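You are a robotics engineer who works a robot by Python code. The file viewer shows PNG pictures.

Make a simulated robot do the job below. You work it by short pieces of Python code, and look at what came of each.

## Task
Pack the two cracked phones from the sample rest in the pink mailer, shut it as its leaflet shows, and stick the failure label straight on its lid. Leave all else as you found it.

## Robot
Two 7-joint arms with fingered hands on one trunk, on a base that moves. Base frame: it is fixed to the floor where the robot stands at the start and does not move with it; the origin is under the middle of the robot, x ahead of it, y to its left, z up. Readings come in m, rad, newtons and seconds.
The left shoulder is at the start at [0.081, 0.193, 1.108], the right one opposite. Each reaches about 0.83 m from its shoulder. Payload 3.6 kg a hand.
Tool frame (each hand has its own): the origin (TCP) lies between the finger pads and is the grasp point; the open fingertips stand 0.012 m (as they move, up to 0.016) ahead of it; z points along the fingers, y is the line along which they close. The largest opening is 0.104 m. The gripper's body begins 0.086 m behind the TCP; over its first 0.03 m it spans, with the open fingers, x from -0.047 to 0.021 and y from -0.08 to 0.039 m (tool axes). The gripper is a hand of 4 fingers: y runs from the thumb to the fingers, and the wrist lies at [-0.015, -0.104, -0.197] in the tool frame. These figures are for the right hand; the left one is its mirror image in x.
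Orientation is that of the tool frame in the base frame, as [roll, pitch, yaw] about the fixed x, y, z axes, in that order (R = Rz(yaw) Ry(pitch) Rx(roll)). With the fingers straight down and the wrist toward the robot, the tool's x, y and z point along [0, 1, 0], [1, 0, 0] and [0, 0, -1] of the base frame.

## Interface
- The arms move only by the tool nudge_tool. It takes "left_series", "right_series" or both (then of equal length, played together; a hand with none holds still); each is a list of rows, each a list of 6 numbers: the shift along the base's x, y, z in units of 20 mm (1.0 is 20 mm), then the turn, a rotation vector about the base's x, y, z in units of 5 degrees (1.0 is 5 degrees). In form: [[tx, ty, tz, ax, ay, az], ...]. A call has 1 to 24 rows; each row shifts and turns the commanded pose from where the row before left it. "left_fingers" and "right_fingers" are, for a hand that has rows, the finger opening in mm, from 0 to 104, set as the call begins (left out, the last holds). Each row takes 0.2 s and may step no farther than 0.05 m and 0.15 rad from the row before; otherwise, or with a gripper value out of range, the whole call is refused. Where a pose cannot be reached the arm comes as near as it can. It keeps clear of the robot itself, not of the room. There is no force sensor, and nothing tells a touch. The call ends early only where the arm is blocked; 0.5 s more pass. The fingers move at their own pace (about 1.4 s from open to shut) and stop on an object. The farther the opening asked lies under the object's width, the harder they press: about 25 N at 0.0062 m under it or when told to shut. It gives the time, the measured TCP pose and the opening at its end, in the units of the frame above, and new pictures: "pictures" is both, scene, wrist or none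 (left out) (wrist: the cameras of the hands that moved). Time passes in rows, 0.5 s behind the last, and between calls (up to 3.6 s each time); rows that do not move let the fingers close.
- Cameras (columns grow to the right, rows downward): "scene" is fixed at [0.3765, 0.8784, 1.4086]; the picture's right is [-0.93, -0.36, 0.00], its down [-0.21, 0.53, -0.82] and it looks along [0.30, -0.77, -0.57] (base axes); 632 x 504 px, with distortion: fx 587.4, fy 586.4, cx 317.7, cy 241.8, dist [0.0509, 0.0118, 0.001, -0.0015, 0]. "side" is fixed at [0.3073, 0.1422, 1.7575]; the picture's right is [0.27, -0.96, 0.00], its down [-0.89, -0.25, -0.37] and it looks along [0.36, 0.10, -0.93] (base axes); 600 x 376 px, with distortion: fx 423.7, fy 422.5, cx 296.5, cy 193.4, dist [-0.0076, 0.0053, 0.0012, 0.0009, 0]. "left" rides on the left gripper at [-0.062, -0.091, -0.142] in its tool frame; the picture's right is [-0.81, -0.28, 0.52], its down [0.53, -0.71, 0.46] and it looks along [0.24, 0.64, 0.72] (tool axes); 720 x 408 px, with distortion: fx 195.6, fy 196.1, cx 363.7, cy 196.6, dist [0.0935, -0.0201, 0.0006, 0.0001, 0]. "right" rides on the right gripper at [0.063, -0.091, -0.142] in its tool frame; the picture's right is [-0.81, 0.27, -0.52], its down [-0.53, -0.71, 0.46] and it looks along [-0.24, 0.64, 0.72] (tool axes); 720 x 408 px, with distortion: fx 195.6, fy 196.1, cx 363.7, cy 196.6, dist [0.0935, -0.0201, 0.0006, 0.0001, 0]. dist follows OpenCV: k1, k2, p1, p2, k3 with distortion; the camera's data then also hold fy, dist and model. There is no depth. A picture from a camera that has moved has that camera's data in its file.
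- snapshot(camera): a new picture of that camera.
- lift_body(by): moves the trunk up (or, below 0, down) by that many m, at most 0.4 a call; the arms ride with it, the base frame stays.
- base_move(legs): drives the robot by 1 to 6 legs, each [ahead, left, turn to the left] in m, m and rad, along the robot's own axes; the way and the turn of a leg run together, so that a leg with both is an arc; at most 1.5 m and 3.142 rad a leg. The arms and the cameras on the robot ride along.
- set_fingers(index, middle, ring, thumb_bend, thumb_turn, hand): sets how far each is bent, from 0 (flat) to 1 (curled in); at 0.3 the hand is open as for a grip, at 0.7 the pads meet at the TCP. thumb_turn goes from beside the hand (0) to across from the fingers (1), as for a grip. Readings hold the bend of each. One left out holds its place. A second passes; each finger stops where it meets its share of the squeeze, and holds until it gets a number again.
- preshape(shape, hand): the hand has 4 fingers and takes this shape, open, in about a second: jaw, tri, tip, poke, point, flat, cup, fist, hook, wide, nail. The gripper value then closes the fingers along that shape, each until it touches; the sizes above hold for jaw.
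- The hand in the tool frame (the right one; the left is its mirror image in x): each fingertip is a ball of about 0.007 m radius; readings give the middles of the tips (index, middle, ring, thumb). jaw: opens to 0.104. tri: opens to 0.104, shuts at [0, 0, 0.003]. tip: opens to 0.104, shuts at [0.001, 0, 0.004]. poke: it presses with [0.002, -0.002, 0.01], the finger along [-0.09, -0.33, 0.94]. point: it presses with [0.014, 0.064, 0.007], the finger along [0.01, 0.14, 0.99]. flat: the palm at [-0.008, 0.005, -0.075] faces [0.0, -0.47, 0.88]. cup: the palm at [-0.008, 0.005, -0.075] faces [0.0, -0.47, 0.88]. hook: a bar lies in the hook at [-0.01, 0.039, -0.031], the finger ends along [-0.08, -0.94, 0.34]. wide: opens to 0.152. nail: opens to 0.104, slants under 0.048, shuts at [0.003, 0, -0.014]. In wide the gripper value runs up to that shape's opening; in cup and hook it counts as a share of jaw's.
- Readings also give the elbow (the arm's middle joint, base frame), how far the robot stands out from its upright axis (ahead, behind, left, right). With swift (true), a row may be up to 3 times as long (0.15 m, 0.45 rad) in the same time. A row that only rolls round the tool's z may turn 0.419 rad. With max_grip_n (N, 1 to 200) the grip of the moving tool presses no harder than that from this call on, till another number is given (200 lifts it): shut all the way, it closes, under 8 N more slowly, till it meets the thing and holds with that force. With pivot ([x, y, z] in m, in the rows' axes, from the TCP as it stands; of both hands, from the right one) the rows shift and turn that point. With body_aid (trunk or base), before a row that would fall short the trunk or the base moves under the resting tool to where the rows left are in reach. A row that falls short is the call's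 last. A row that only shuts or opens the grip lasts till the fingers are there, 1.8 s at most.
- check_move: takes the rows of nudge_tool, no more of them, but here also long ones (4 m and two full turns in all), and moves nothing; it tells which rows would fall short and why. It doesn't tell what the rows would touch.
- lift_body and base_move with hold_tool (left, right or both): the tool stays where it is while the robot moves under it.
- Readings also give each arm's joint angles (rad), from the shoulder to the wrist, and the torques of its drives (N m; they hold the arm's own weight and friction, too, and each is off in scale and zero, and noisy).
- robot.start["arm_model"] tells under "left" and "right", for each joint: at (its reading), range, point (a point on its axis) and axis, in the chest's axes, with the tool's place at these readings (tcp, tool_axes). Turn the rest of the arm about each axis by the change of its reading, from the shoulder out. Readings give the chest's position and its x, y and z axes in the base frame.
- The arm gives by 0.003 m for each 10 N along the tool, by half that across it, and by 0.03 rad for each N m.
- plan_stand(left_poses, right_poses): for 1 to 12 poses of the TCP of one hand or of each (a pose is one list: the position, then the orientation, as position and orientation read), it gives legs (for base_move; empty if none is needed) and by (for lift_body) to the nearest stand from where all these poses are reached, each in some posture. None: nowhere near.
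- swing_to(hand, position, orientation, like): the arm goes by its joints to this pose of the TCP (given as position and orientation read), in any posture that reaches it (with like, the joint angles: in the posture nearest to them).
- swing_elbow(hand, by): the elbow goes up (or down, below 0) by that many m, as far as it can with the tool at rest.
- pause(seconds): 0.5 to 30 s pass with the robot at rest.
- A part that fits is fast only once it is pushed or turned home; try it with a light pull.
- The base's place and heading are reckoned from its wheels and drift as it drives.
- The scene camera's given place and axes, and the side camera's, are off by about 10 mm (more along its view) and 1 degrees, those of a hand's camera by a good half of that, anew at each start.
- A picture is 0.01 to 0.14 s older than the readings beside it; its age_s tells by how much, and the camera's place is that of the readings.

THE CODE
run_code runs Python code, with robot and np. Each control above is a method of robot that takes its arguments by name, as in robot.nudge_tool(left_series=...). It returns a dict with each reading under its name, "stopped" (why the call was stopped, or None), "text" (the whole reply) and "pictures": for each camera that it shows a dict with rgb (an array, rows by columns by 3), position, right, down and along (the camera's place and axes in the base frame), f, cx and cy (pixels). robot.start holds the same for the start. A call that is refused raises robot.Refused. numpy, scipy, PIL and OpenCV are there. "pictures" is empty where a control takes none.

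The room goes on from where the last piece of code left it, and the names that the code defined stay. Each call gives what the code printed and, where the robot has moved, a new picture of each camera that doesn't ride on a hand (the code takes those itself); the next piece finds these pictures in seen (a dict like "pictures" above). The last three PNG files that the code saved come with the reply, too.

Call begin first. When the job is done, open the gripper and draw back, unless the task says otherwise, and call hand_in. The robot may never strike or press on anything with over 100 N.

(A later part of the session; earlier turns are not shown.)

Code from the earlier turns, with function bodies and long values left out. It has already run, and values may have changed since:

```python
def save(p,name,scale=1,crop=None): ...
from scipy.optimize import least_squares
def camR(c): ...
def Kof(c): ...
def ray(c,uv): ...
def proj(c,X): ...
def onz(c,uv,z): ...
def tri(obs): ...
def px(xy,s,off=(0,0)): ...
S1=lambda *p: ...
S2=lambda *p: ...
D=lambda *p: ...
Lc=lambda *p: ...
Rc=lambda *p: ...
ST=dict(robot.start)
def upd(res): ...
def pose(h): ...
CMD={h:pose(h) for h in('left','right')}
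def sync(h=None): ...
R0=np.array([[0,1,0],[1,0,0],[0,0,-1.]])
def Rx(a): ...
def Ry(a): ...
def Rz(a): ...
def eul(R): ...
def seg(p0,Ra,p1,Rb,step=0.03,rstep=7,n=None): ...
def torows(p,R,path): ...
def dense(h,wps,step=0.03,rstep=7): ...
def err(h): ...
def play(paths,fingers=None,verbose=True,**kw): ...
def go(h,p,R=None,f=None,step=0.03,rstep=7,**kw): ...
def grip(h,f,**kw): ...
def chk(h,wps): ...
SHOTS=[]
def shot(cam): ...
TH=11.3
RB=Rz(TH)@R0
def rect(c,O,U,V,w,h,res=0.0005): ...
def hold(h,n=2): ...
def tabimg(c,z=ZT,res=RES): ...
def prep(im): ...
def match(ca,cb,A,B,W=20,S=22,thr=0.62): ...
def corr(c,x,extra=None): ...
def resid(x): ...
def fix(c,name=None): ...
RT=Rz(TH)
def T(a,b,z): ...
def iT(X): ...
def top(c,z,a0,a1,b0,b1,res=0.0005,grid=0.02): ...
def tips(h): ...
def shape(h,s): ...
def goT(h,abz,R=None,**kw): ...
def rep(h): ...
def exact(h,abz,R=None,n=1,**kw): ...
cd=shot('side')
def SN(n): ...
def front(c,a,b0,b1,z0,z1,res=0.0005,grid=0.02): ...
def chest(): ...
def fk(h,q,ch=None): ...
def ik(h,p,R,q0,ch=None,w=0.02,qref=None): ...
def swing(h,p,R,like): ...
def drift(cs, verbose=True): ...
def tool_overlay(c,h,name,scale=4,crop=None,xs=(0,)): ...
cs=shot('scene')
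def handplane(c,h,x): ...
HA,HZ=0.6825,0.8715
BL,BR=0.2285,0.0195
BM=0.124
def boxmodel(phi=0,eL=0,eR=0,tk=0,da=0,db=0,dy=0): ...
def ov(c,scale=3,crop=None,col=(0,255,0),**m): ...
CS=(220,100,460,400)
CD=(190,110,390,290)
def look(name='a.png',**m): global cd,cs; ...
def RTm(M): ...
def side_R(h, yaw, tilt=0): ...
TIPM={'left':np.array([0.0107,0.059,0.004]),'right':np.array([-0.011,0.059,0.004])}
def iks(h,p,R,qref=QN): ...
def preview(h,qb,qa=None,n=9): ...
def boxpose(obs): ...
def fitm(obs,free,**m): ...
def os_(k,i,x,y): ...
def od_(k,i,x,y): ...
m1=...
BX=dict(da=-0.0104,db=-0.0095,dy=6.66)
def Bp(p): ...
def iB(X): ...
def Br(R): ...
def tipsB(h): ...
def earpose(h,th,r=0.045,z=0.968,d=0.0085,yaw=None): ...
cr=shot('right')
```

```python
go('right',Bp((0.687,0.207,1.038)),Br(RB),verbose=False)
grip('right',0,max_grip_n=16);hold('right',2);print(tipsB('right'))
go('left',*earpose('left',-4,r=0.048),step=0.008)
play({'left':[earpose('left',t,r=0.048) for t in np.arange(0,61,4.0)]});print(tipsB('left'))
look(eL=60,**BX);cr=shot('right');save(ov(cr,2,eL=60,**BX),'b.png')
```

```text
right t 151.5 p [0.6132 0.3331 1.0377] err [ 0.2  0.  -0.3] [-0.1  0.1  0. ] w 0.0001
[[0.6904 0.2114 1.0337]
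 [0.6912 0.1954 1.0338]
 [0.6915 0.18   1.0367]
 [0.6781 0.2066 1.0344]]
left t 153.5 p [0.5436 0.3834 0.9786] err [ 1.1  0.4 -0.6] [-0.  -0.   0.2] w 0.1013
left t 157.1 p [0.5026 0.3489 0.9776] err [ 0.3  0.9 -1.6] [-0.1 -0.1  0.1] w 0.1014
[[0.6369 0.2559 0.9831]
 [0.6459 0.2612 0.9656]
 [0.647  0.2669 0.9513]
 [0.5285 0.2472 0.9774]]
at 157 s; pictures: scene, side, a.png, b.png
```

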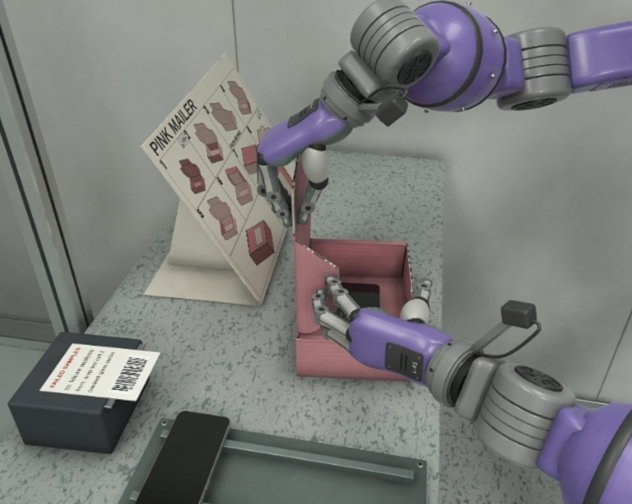

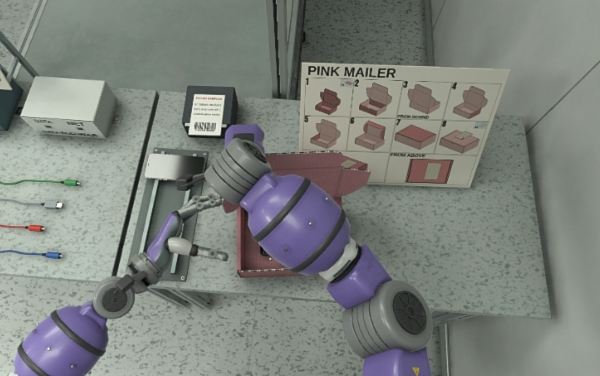

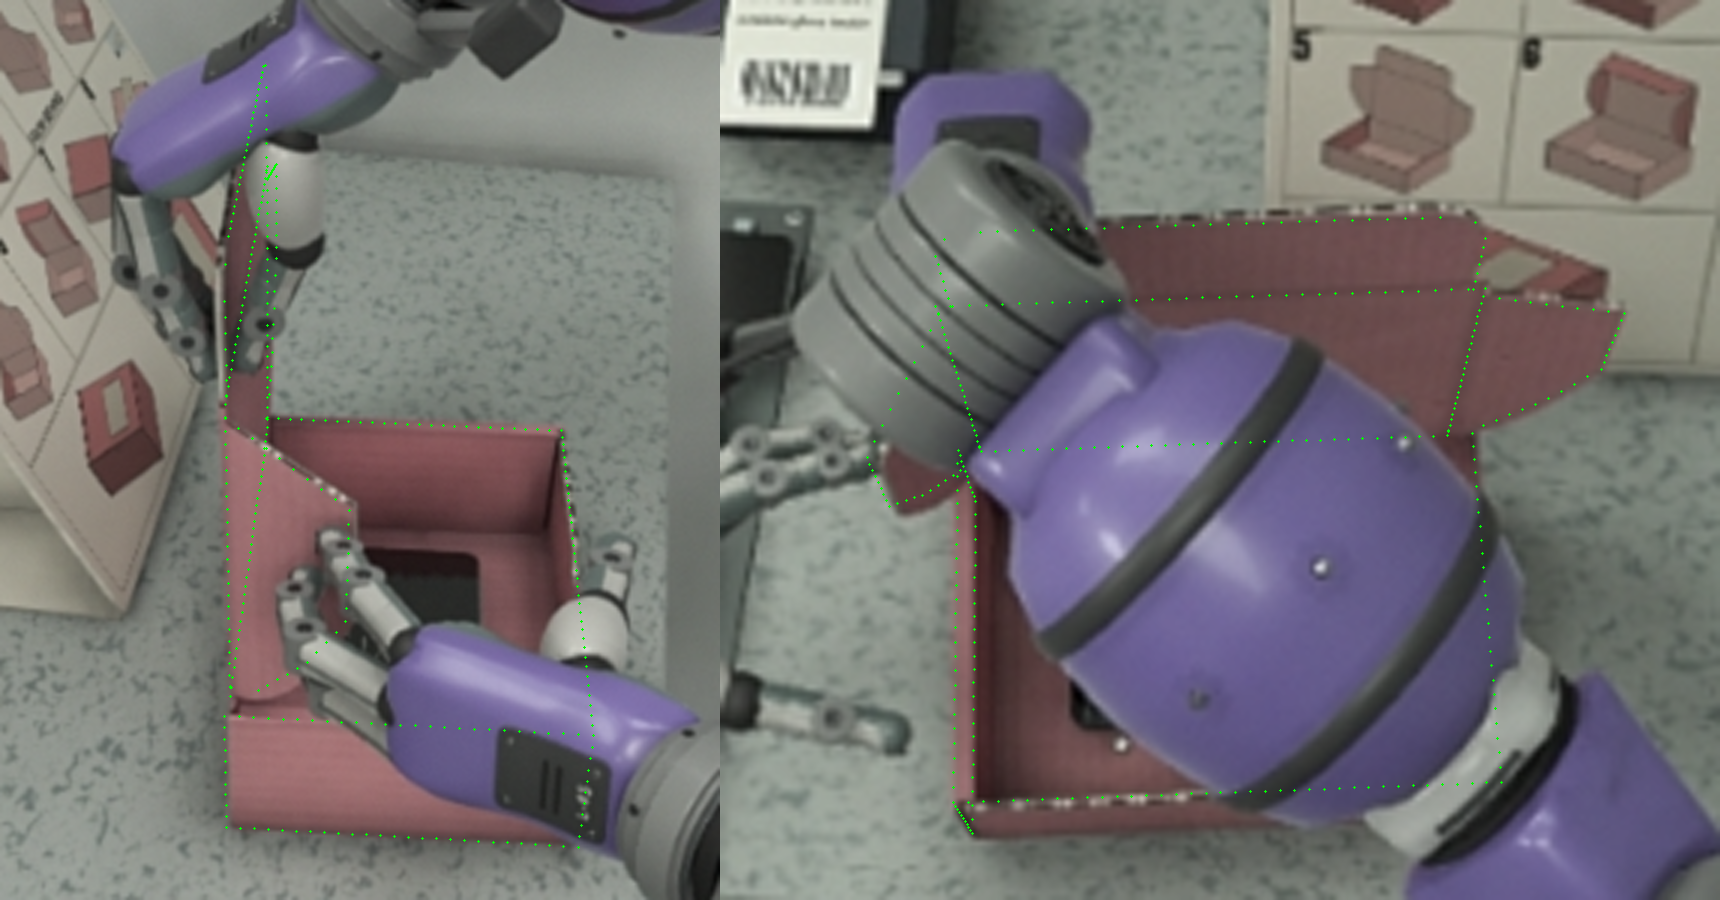

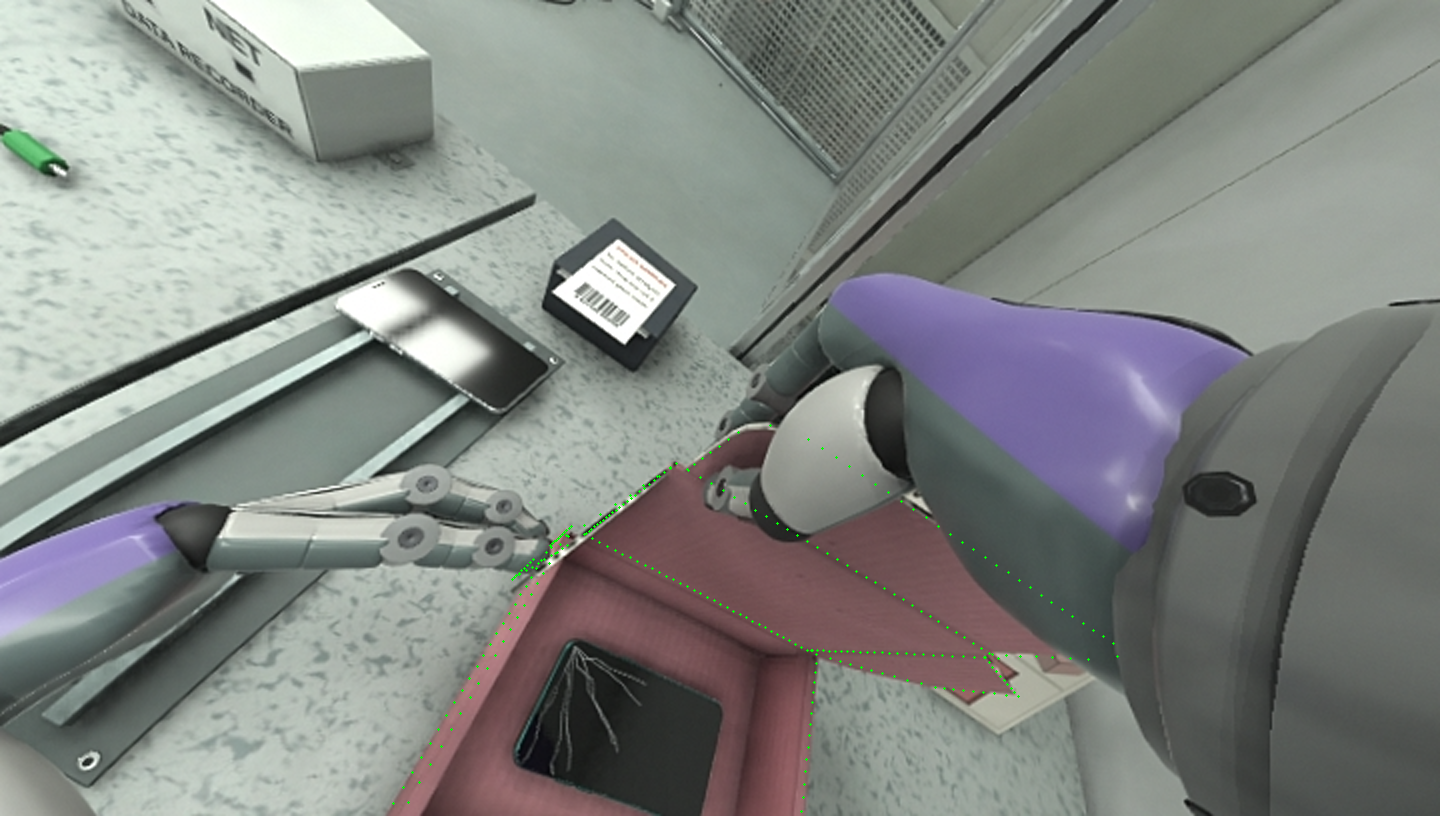

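```python
play({'left':[earpose('left',t,r=np.interp(t,[60,100],[0.048,0.043])) for t in np.arange(64,101,4.0)]});print(tipsB('left'))
cr1=shot('right');cs1=shot('scene')
play({'left':[earpose('left',t,r=0.043) for t in np.arange(96,39,-4.0)]});print(tipsB('left'))
cr=shot('right');cs=shot('scene')
CR=(220,180,420,380)
save(np.hstack([ov(cr1,4,CR,eL=100,**BX),ov(cr,4,CR,eL=80,**BX)]),'a.png')
save(np.hstack([ov(cs1,3,CS,eL=100,**BX),ov(cs,3,CS,eL=80,**BX)]),'b.png')
```

```text
left t 159.6 p [0.5076 0.3142 0.978 ] err [ 0.7  0.2 -1.2] [-0.4 -0.   0.2] w 0.1009
[[0.6287 0.2241 0.9824]
 [0.6396 0.23   0.9659]
 [0.6403 0.2356 0.9515]
 [0.5231 0.2093 0.9779]]
left t 162.9 p [0.5148 0.3606 0.9768] err [-0.2 -0.6 -2.4] [-0.1  0.2  0.3] w 0.101
[[0.6613 0.2664 0.9823]
 [0.6612 0.2671 0.9646]
 [0.6623 0.2728 0.9503]
 [0.5435 0.256  0.9767]]
at 163 s; pictures: scene, side, a.png, b.png
```

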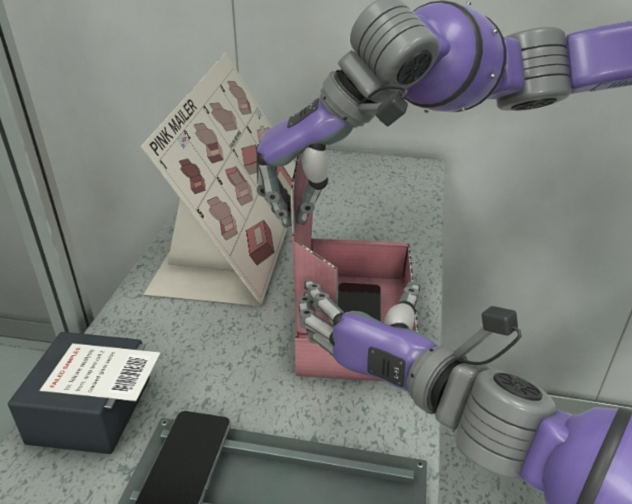

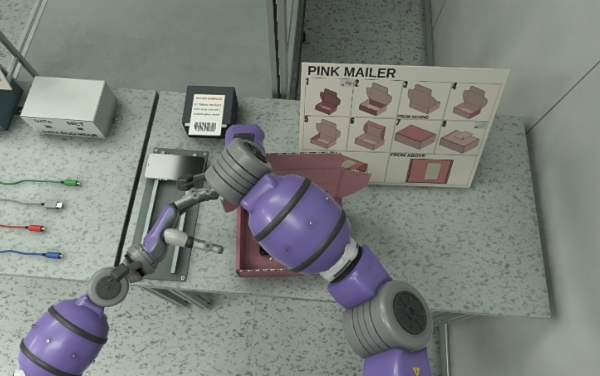

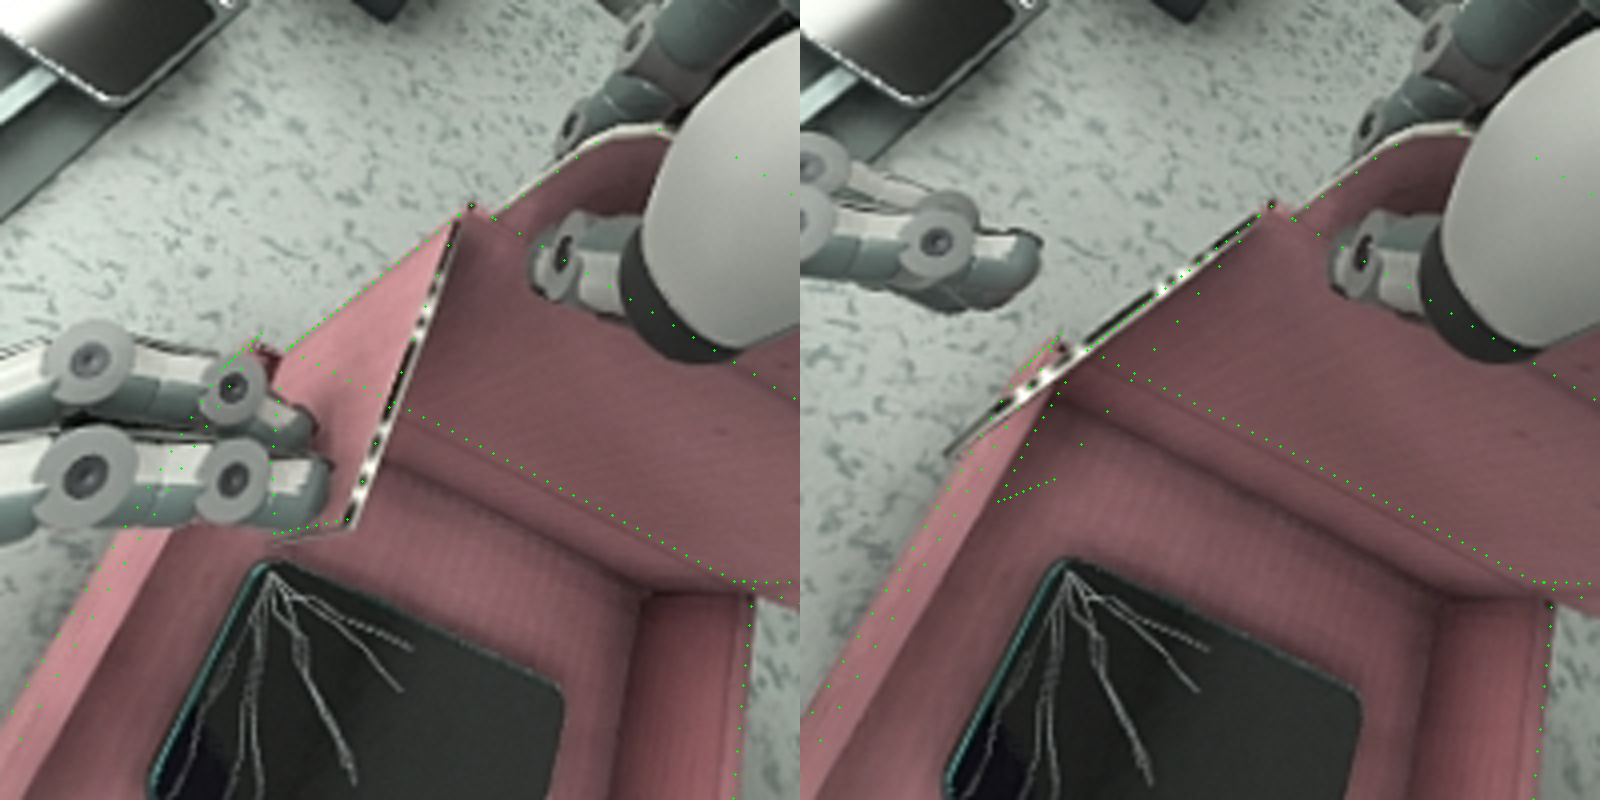

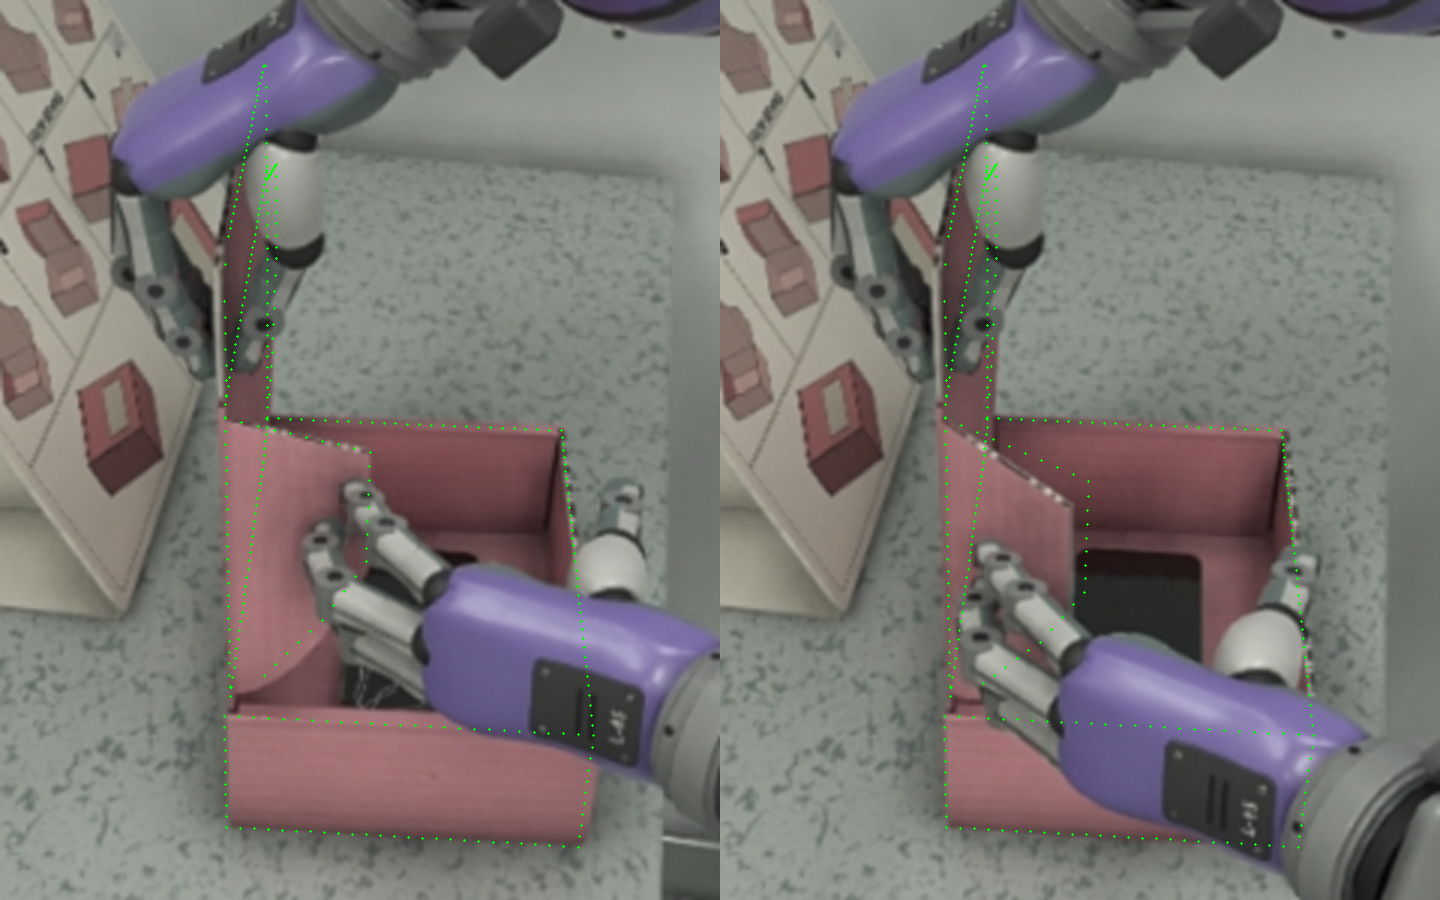

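```python
upd(robot.pause(seconds=10));c0=shot('right')
play({'left':[earpose('left',t,r=0.041) for t in np.arange(44,101,4.0)]});print(tipsB('left'))
upd(robot.pause(seconds=15));c1=shot('right')
play({'left':[earpose('left',t,r=0.041) for t in np.arange(96,39,-4.0)]})
c2=shot('right')
save(np.hstack([ov(c0,3,CR,eL=62,**BX),ov(c1,3,CR,eL=100,**BX),ov(c2,3,CR,eL=62,**BX)]),'a.png')
```

```text
left t 176.3 p [0.5087 0.3172 0.9774] err [ 0.   2.2 -1.8] [-0.2 -0.   0.2] w 0.1011
[[0.6315 0.2273 0.9822]
 [0.6416 0.2325 0.9653]
 [0.6423 0.2382 0.951 ]
 [0.5251 0.2118 0.9772]]
left t 194.6 p [0.5171 0.3594 0.9773] err [ 0.4 -0.8 -1.9] [-0.5  0.1  0.2] w 0.1012
at 195 s; pictures: scene, side, a.png
```

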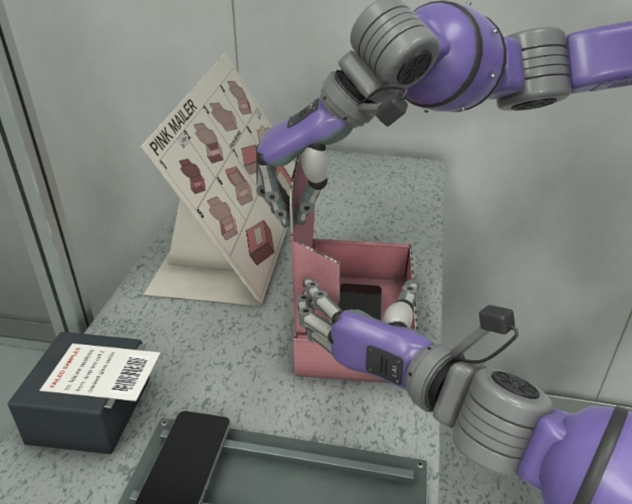

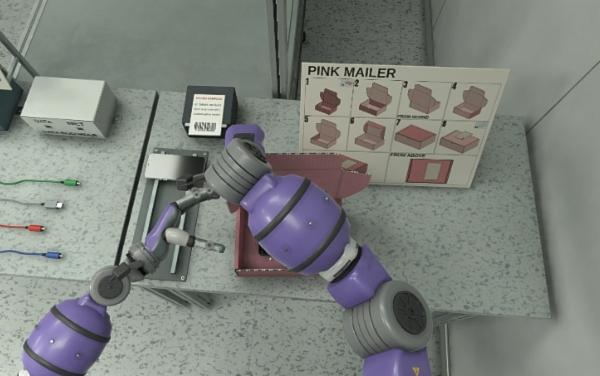

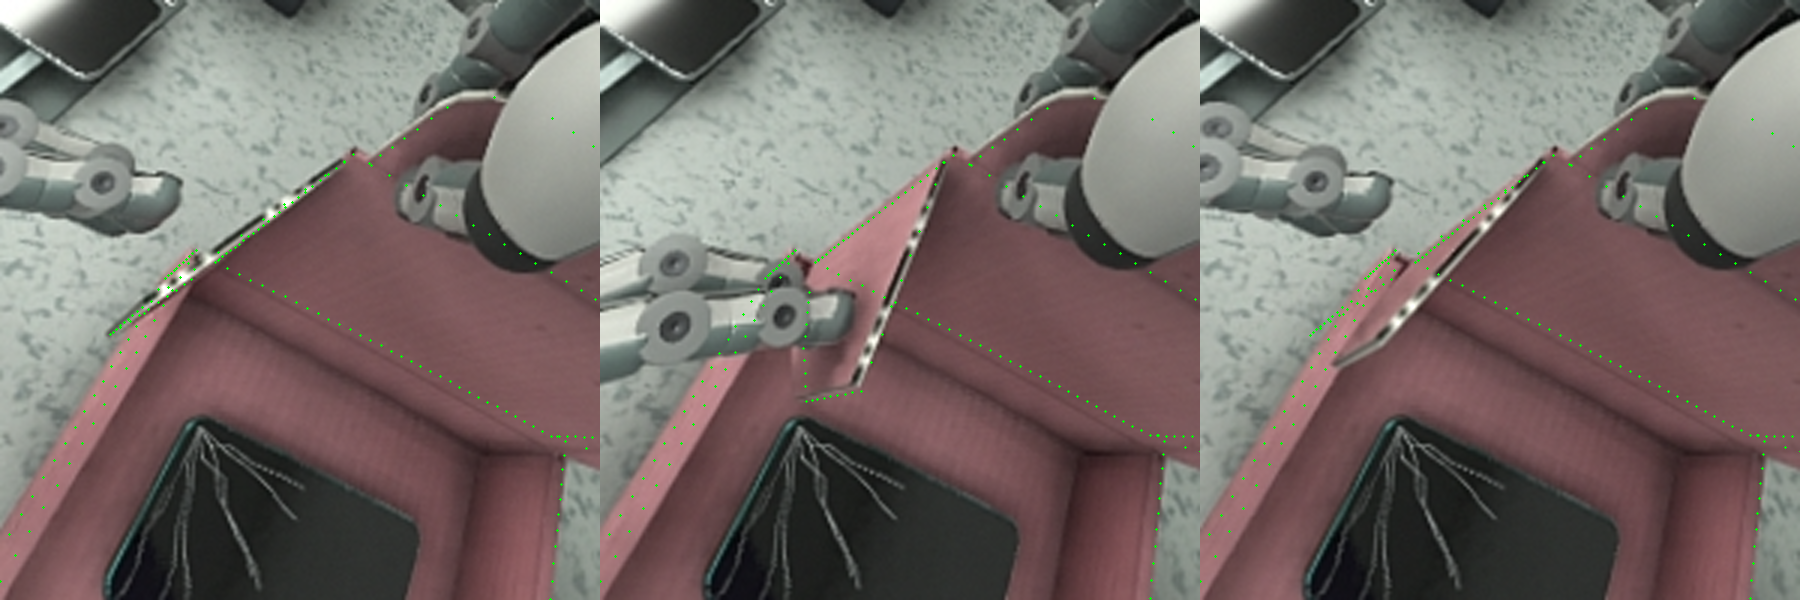

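```python
play({'left':[earpose('left',t,r=0.042) for t in np.arange(44,121,4.0)]});print(tipsB('left'))
upd(robot.pause(seconds=15));c1=shot('right');cs1=shot('scene')
play({'left':[earpose('left',t,r=0.042) for t in np.arange(116,59,-4.0)]})
c2=shot('right');cs=shot('scene')
save(np.hstack([ov(c1,4,CR,eL=120,**BX),ov(c2,4,CR,eL=90,**BX)]),'a.png')
save(np.hstack([ov(cs1,3,CS,eL=120,**BX),ov(cs,3,CS,eL=90,**BX)]),'b.png')
```

```text
left t 198.9 p [0.5155 0.2999 0.9785] err [ 0.4  0.2 -0.7] [-0.2 -0.   0.3] w 0.1031
[[0.6393 0.2129 0.9846]
 [0.6424 0.2157 0.9664]
 [0.6429 0.2214 0.9521]
 [0.5266 0.1916 0.9783]]
left t 217.5 p [0.5092 0.3466 0.9766] err [ 1.  -0.2 -2.6] [-0.5  0.   0.2] w 0.102
at 218 s; pictures: scene, side, a.png, b.png
```

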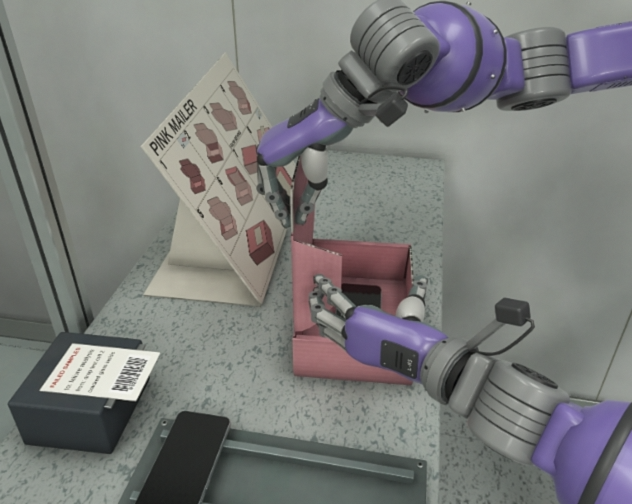

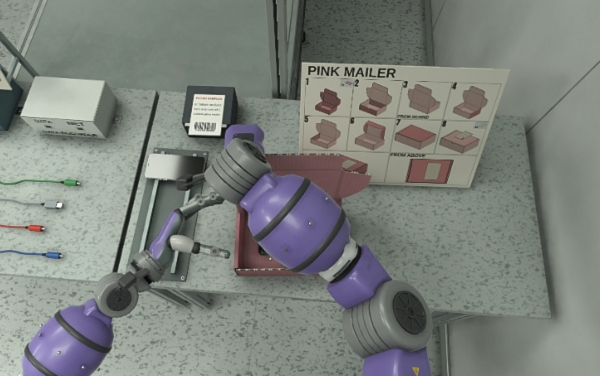

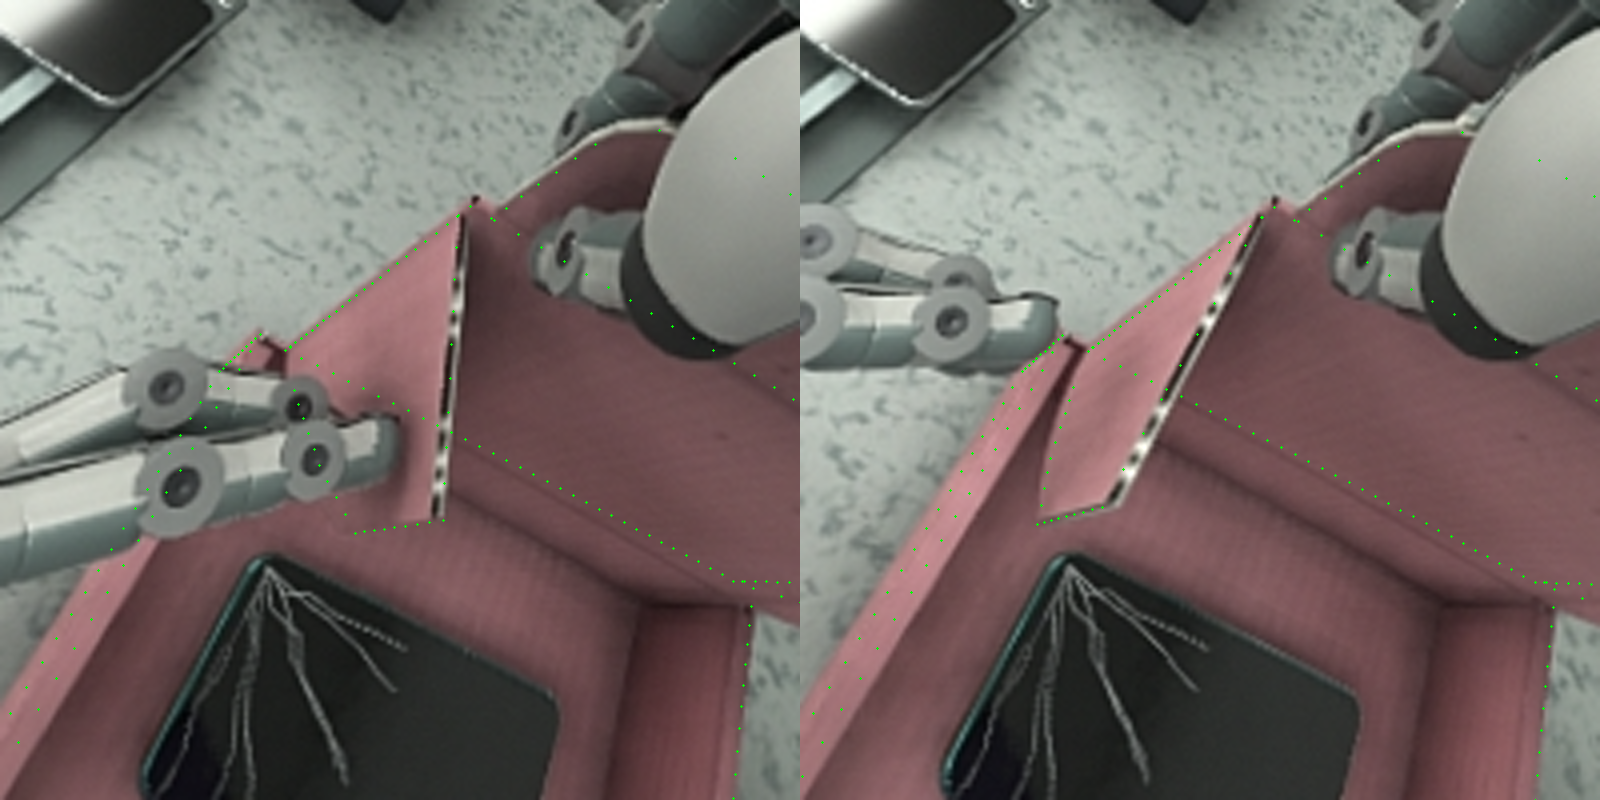

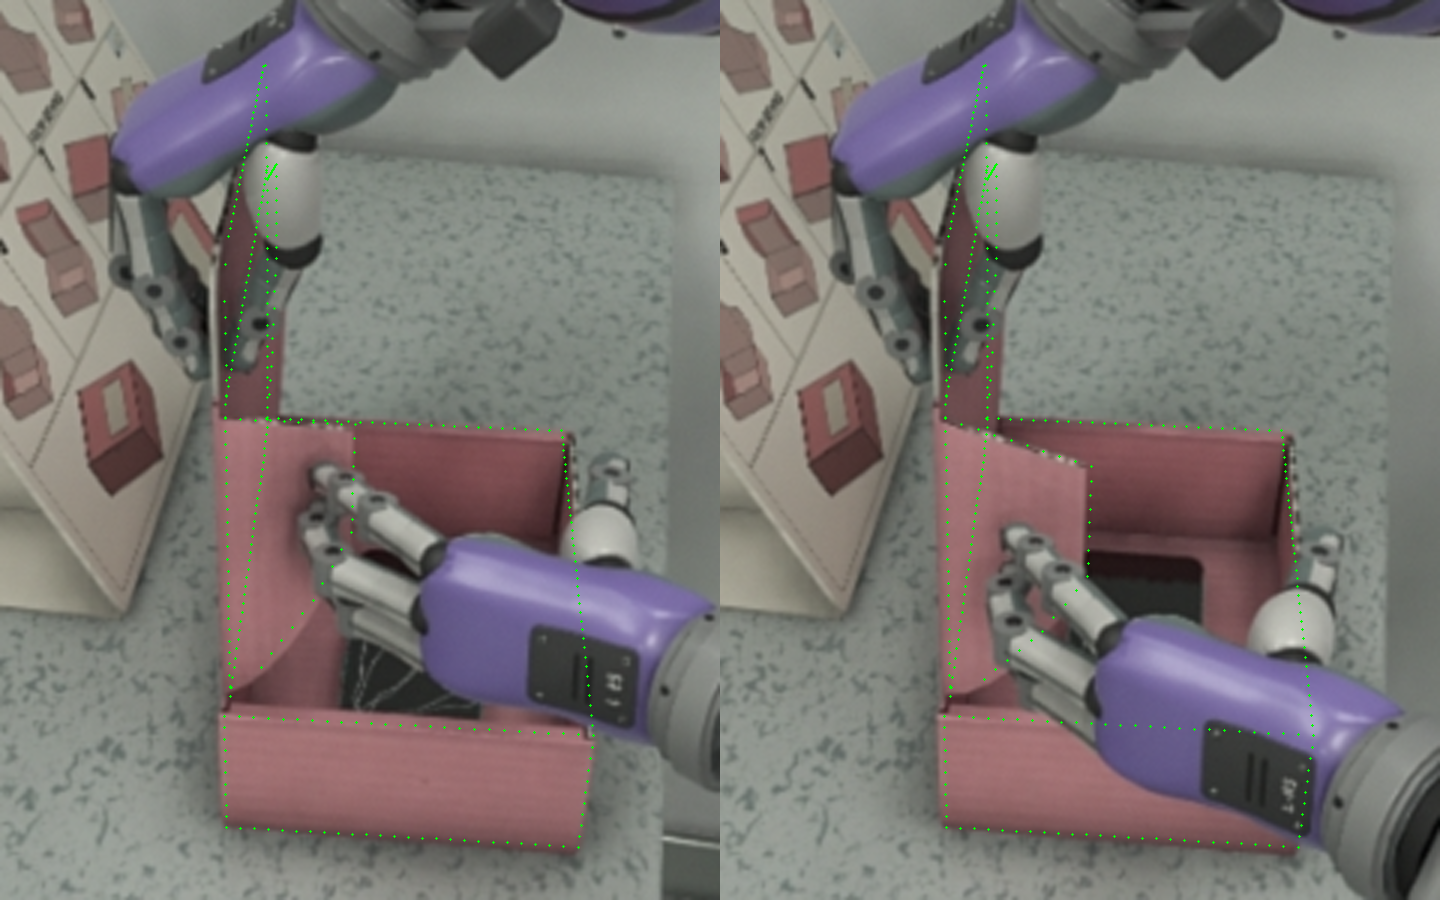

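```python
play({'left':[earpose('left',t,r=0.042) for t in np.arange(66,127,4.0)]});print(tipsB('left'))
upd(robot.pause(seconds=15));c1=shot('right')
play({'left':[earpose('left',t,r=0.042) for t in np.arange(122,69,-4.0)]})
go('left',CMD['left'][0]+T(-0.02,0.10,0.0),step=0.02)
cr=shot('right');cl=shot('left');look(eL=95,**BX)
save(np.hstack([ov(c1,4,CR,eL=126,**BX),ov(cr,4,CR,eL=95,**BX)]),'b.png')
```

```text
left t 221.1 p [0.519  0.2976 0.9771] err [ 0.8  1.8 -2.1] [-0.2  0.2  0.4] w 0.102
[[0.6458 0.2106 0.9819]
 [0.6449 0.2131 0.9648]
 [0.6453 0.2188 0.9505]
 [0.5294 0.1877 0.9772]]
left t 239.5 p [0.5064 0.3378 0.9782] err [ 0.2 -1.1 -1. ] [-0.2  0.2  0.2] w 0.1018
left t 241.1 p [0.4668 0.4323 0.9776] err [-0.2 -0.8 -1.6] [-0.2  0.2  0.2] w 0.1018
at 241 s; pictures: scene, side, a.png, b.png
```

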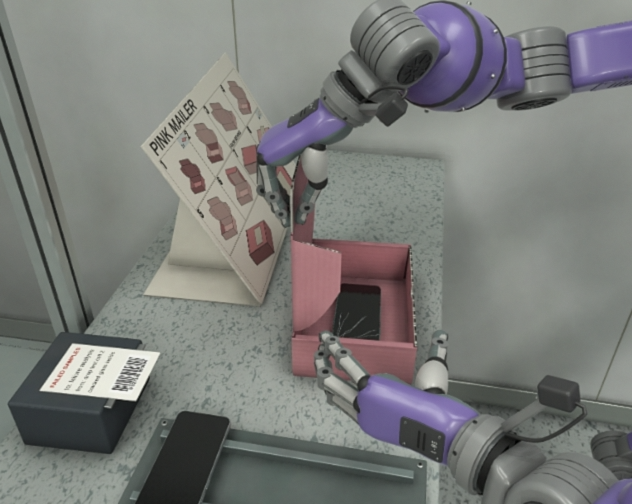

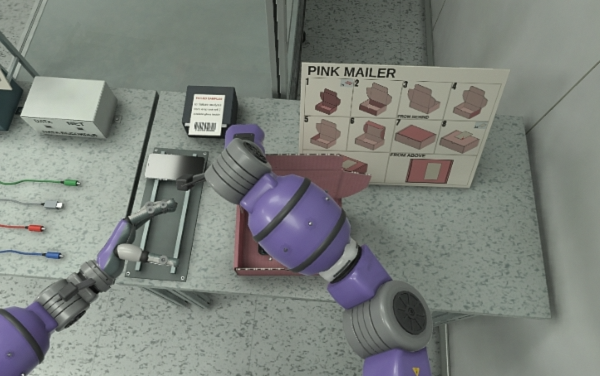

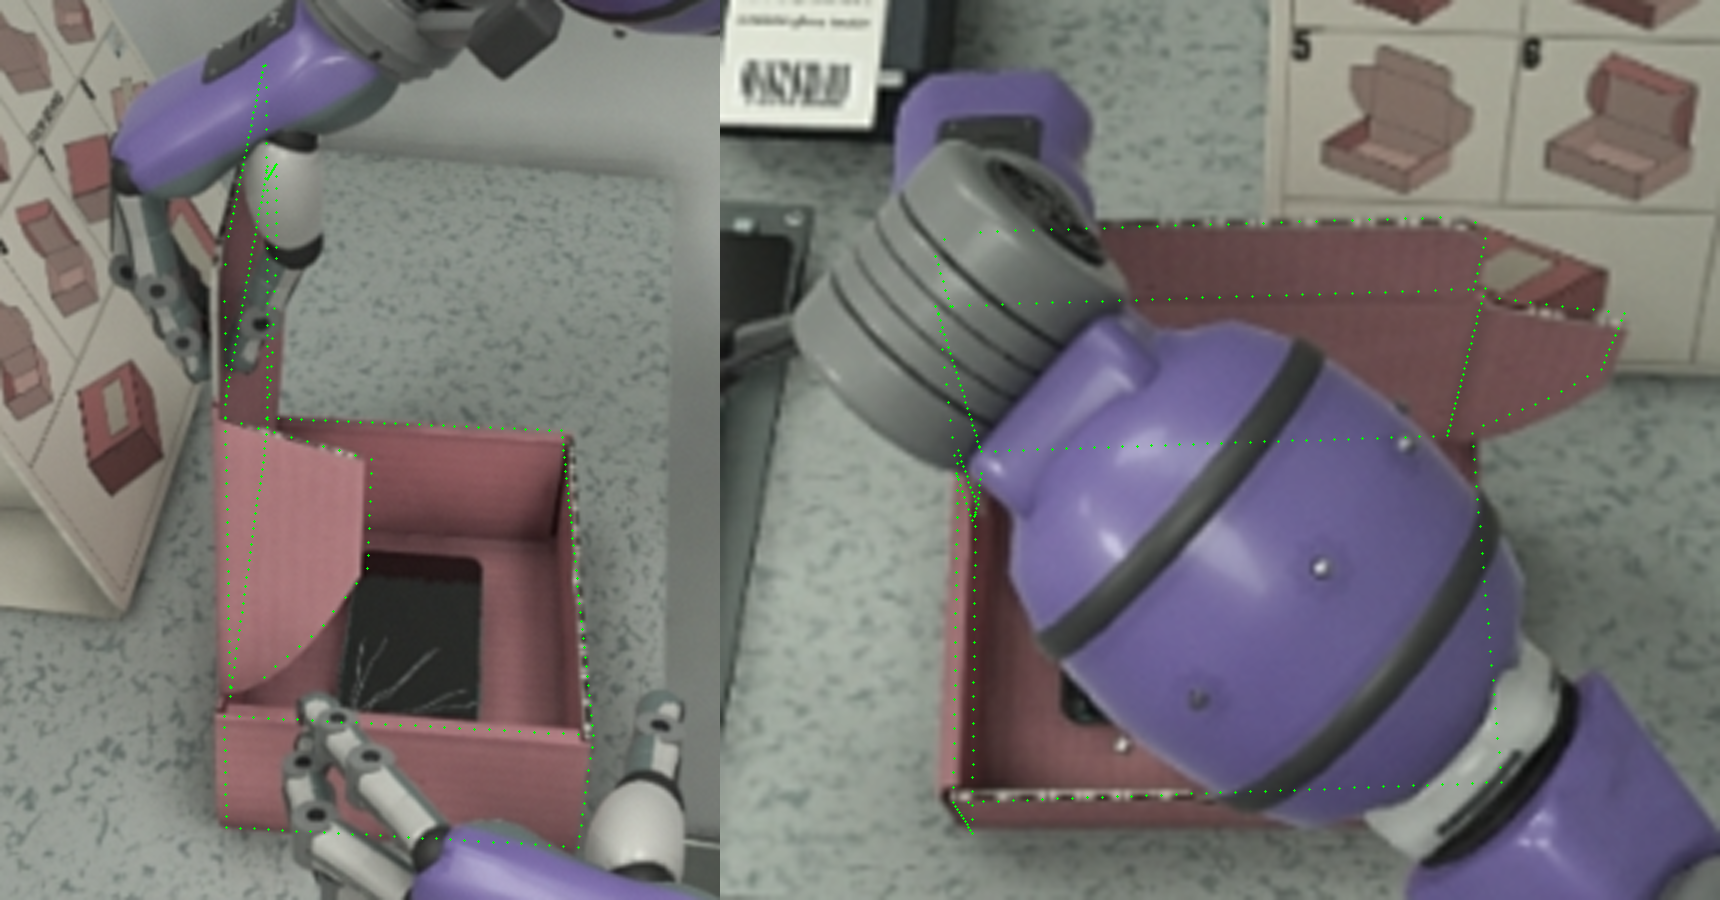

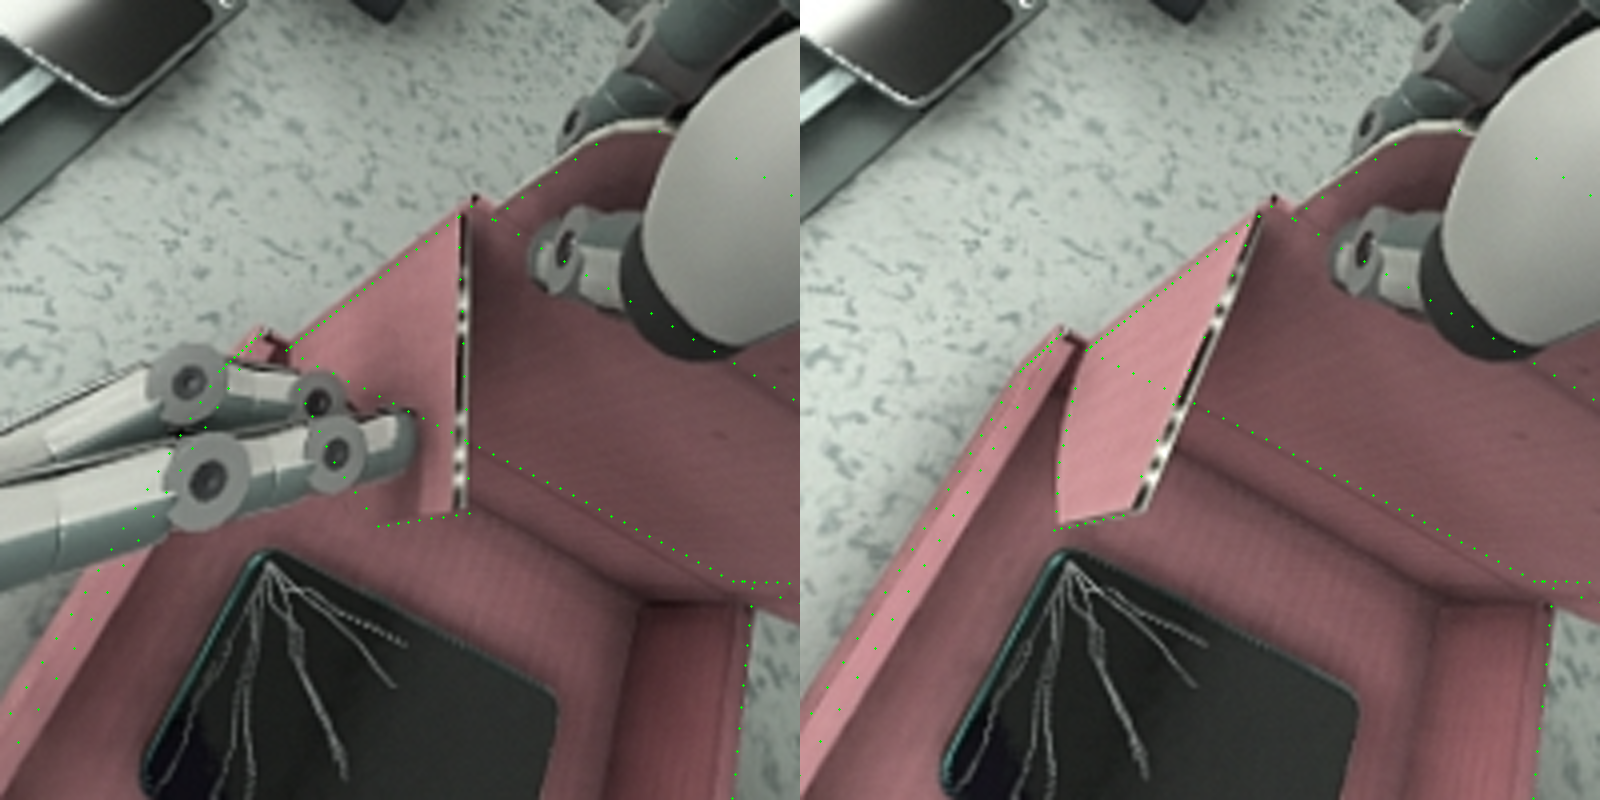

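```python
grip('right',40,verbose=False)
pR,RR=earpose('right',-12)
wp=[(CMD['right'][0]+[0,0,0.09],CMD['right'][1]),(T(0.58,0.02,1.13),RB),(T(0.55,-0.14,1.06),Rz(TH+20)@Ry(-30)@R0),(T(0.58,-0.16,0.985),RR)]
print(chk('right',wp))
play({'right':dense('right',wp[:1],step=0.012)})
play({'right':dense('right',wp[1:],step=0.02,rstep=5)},{'right':104});rep('right');print(ST['right_joint angles'])
look(eL=95,**BX);cr=shot('right');save(ov(cr,2,eL=95,**BX),'b.png')
```

```text
every row is in reach
right fingertips at the last pose, as now bent (base frame): [[0.625, -0.032, 0.991], [0.626, -0.035, 0.974], [0.627, -0.041, 0.959], [0.573, -0.049, 0.985]]
right t 244.7 p [0.6119 0.3316 1.1285] err [-1.1 -1.5  0.5] [0.  0.2 0. ] w 0.0391
right t 253.2 p [ 0.6017 -0.044   0.9857] err [ 1.6 -0.8  0.7] [ 0.3 -0.3 -0. ] w 0.0953
right t 253.2 T [ 0.5814 -0.161   0.9857] errT [ 1.4 -1.   0.7] [ 0.2 -0.4 -0. ] w 0.0953 elbowT [ 0.215 -0.309  1.048]
[0.935, 0.902, -0.457, 1.091, 2.506, -1.108, -0.173]
at 255 s; pictures: scene, side, a.png, b.png
```

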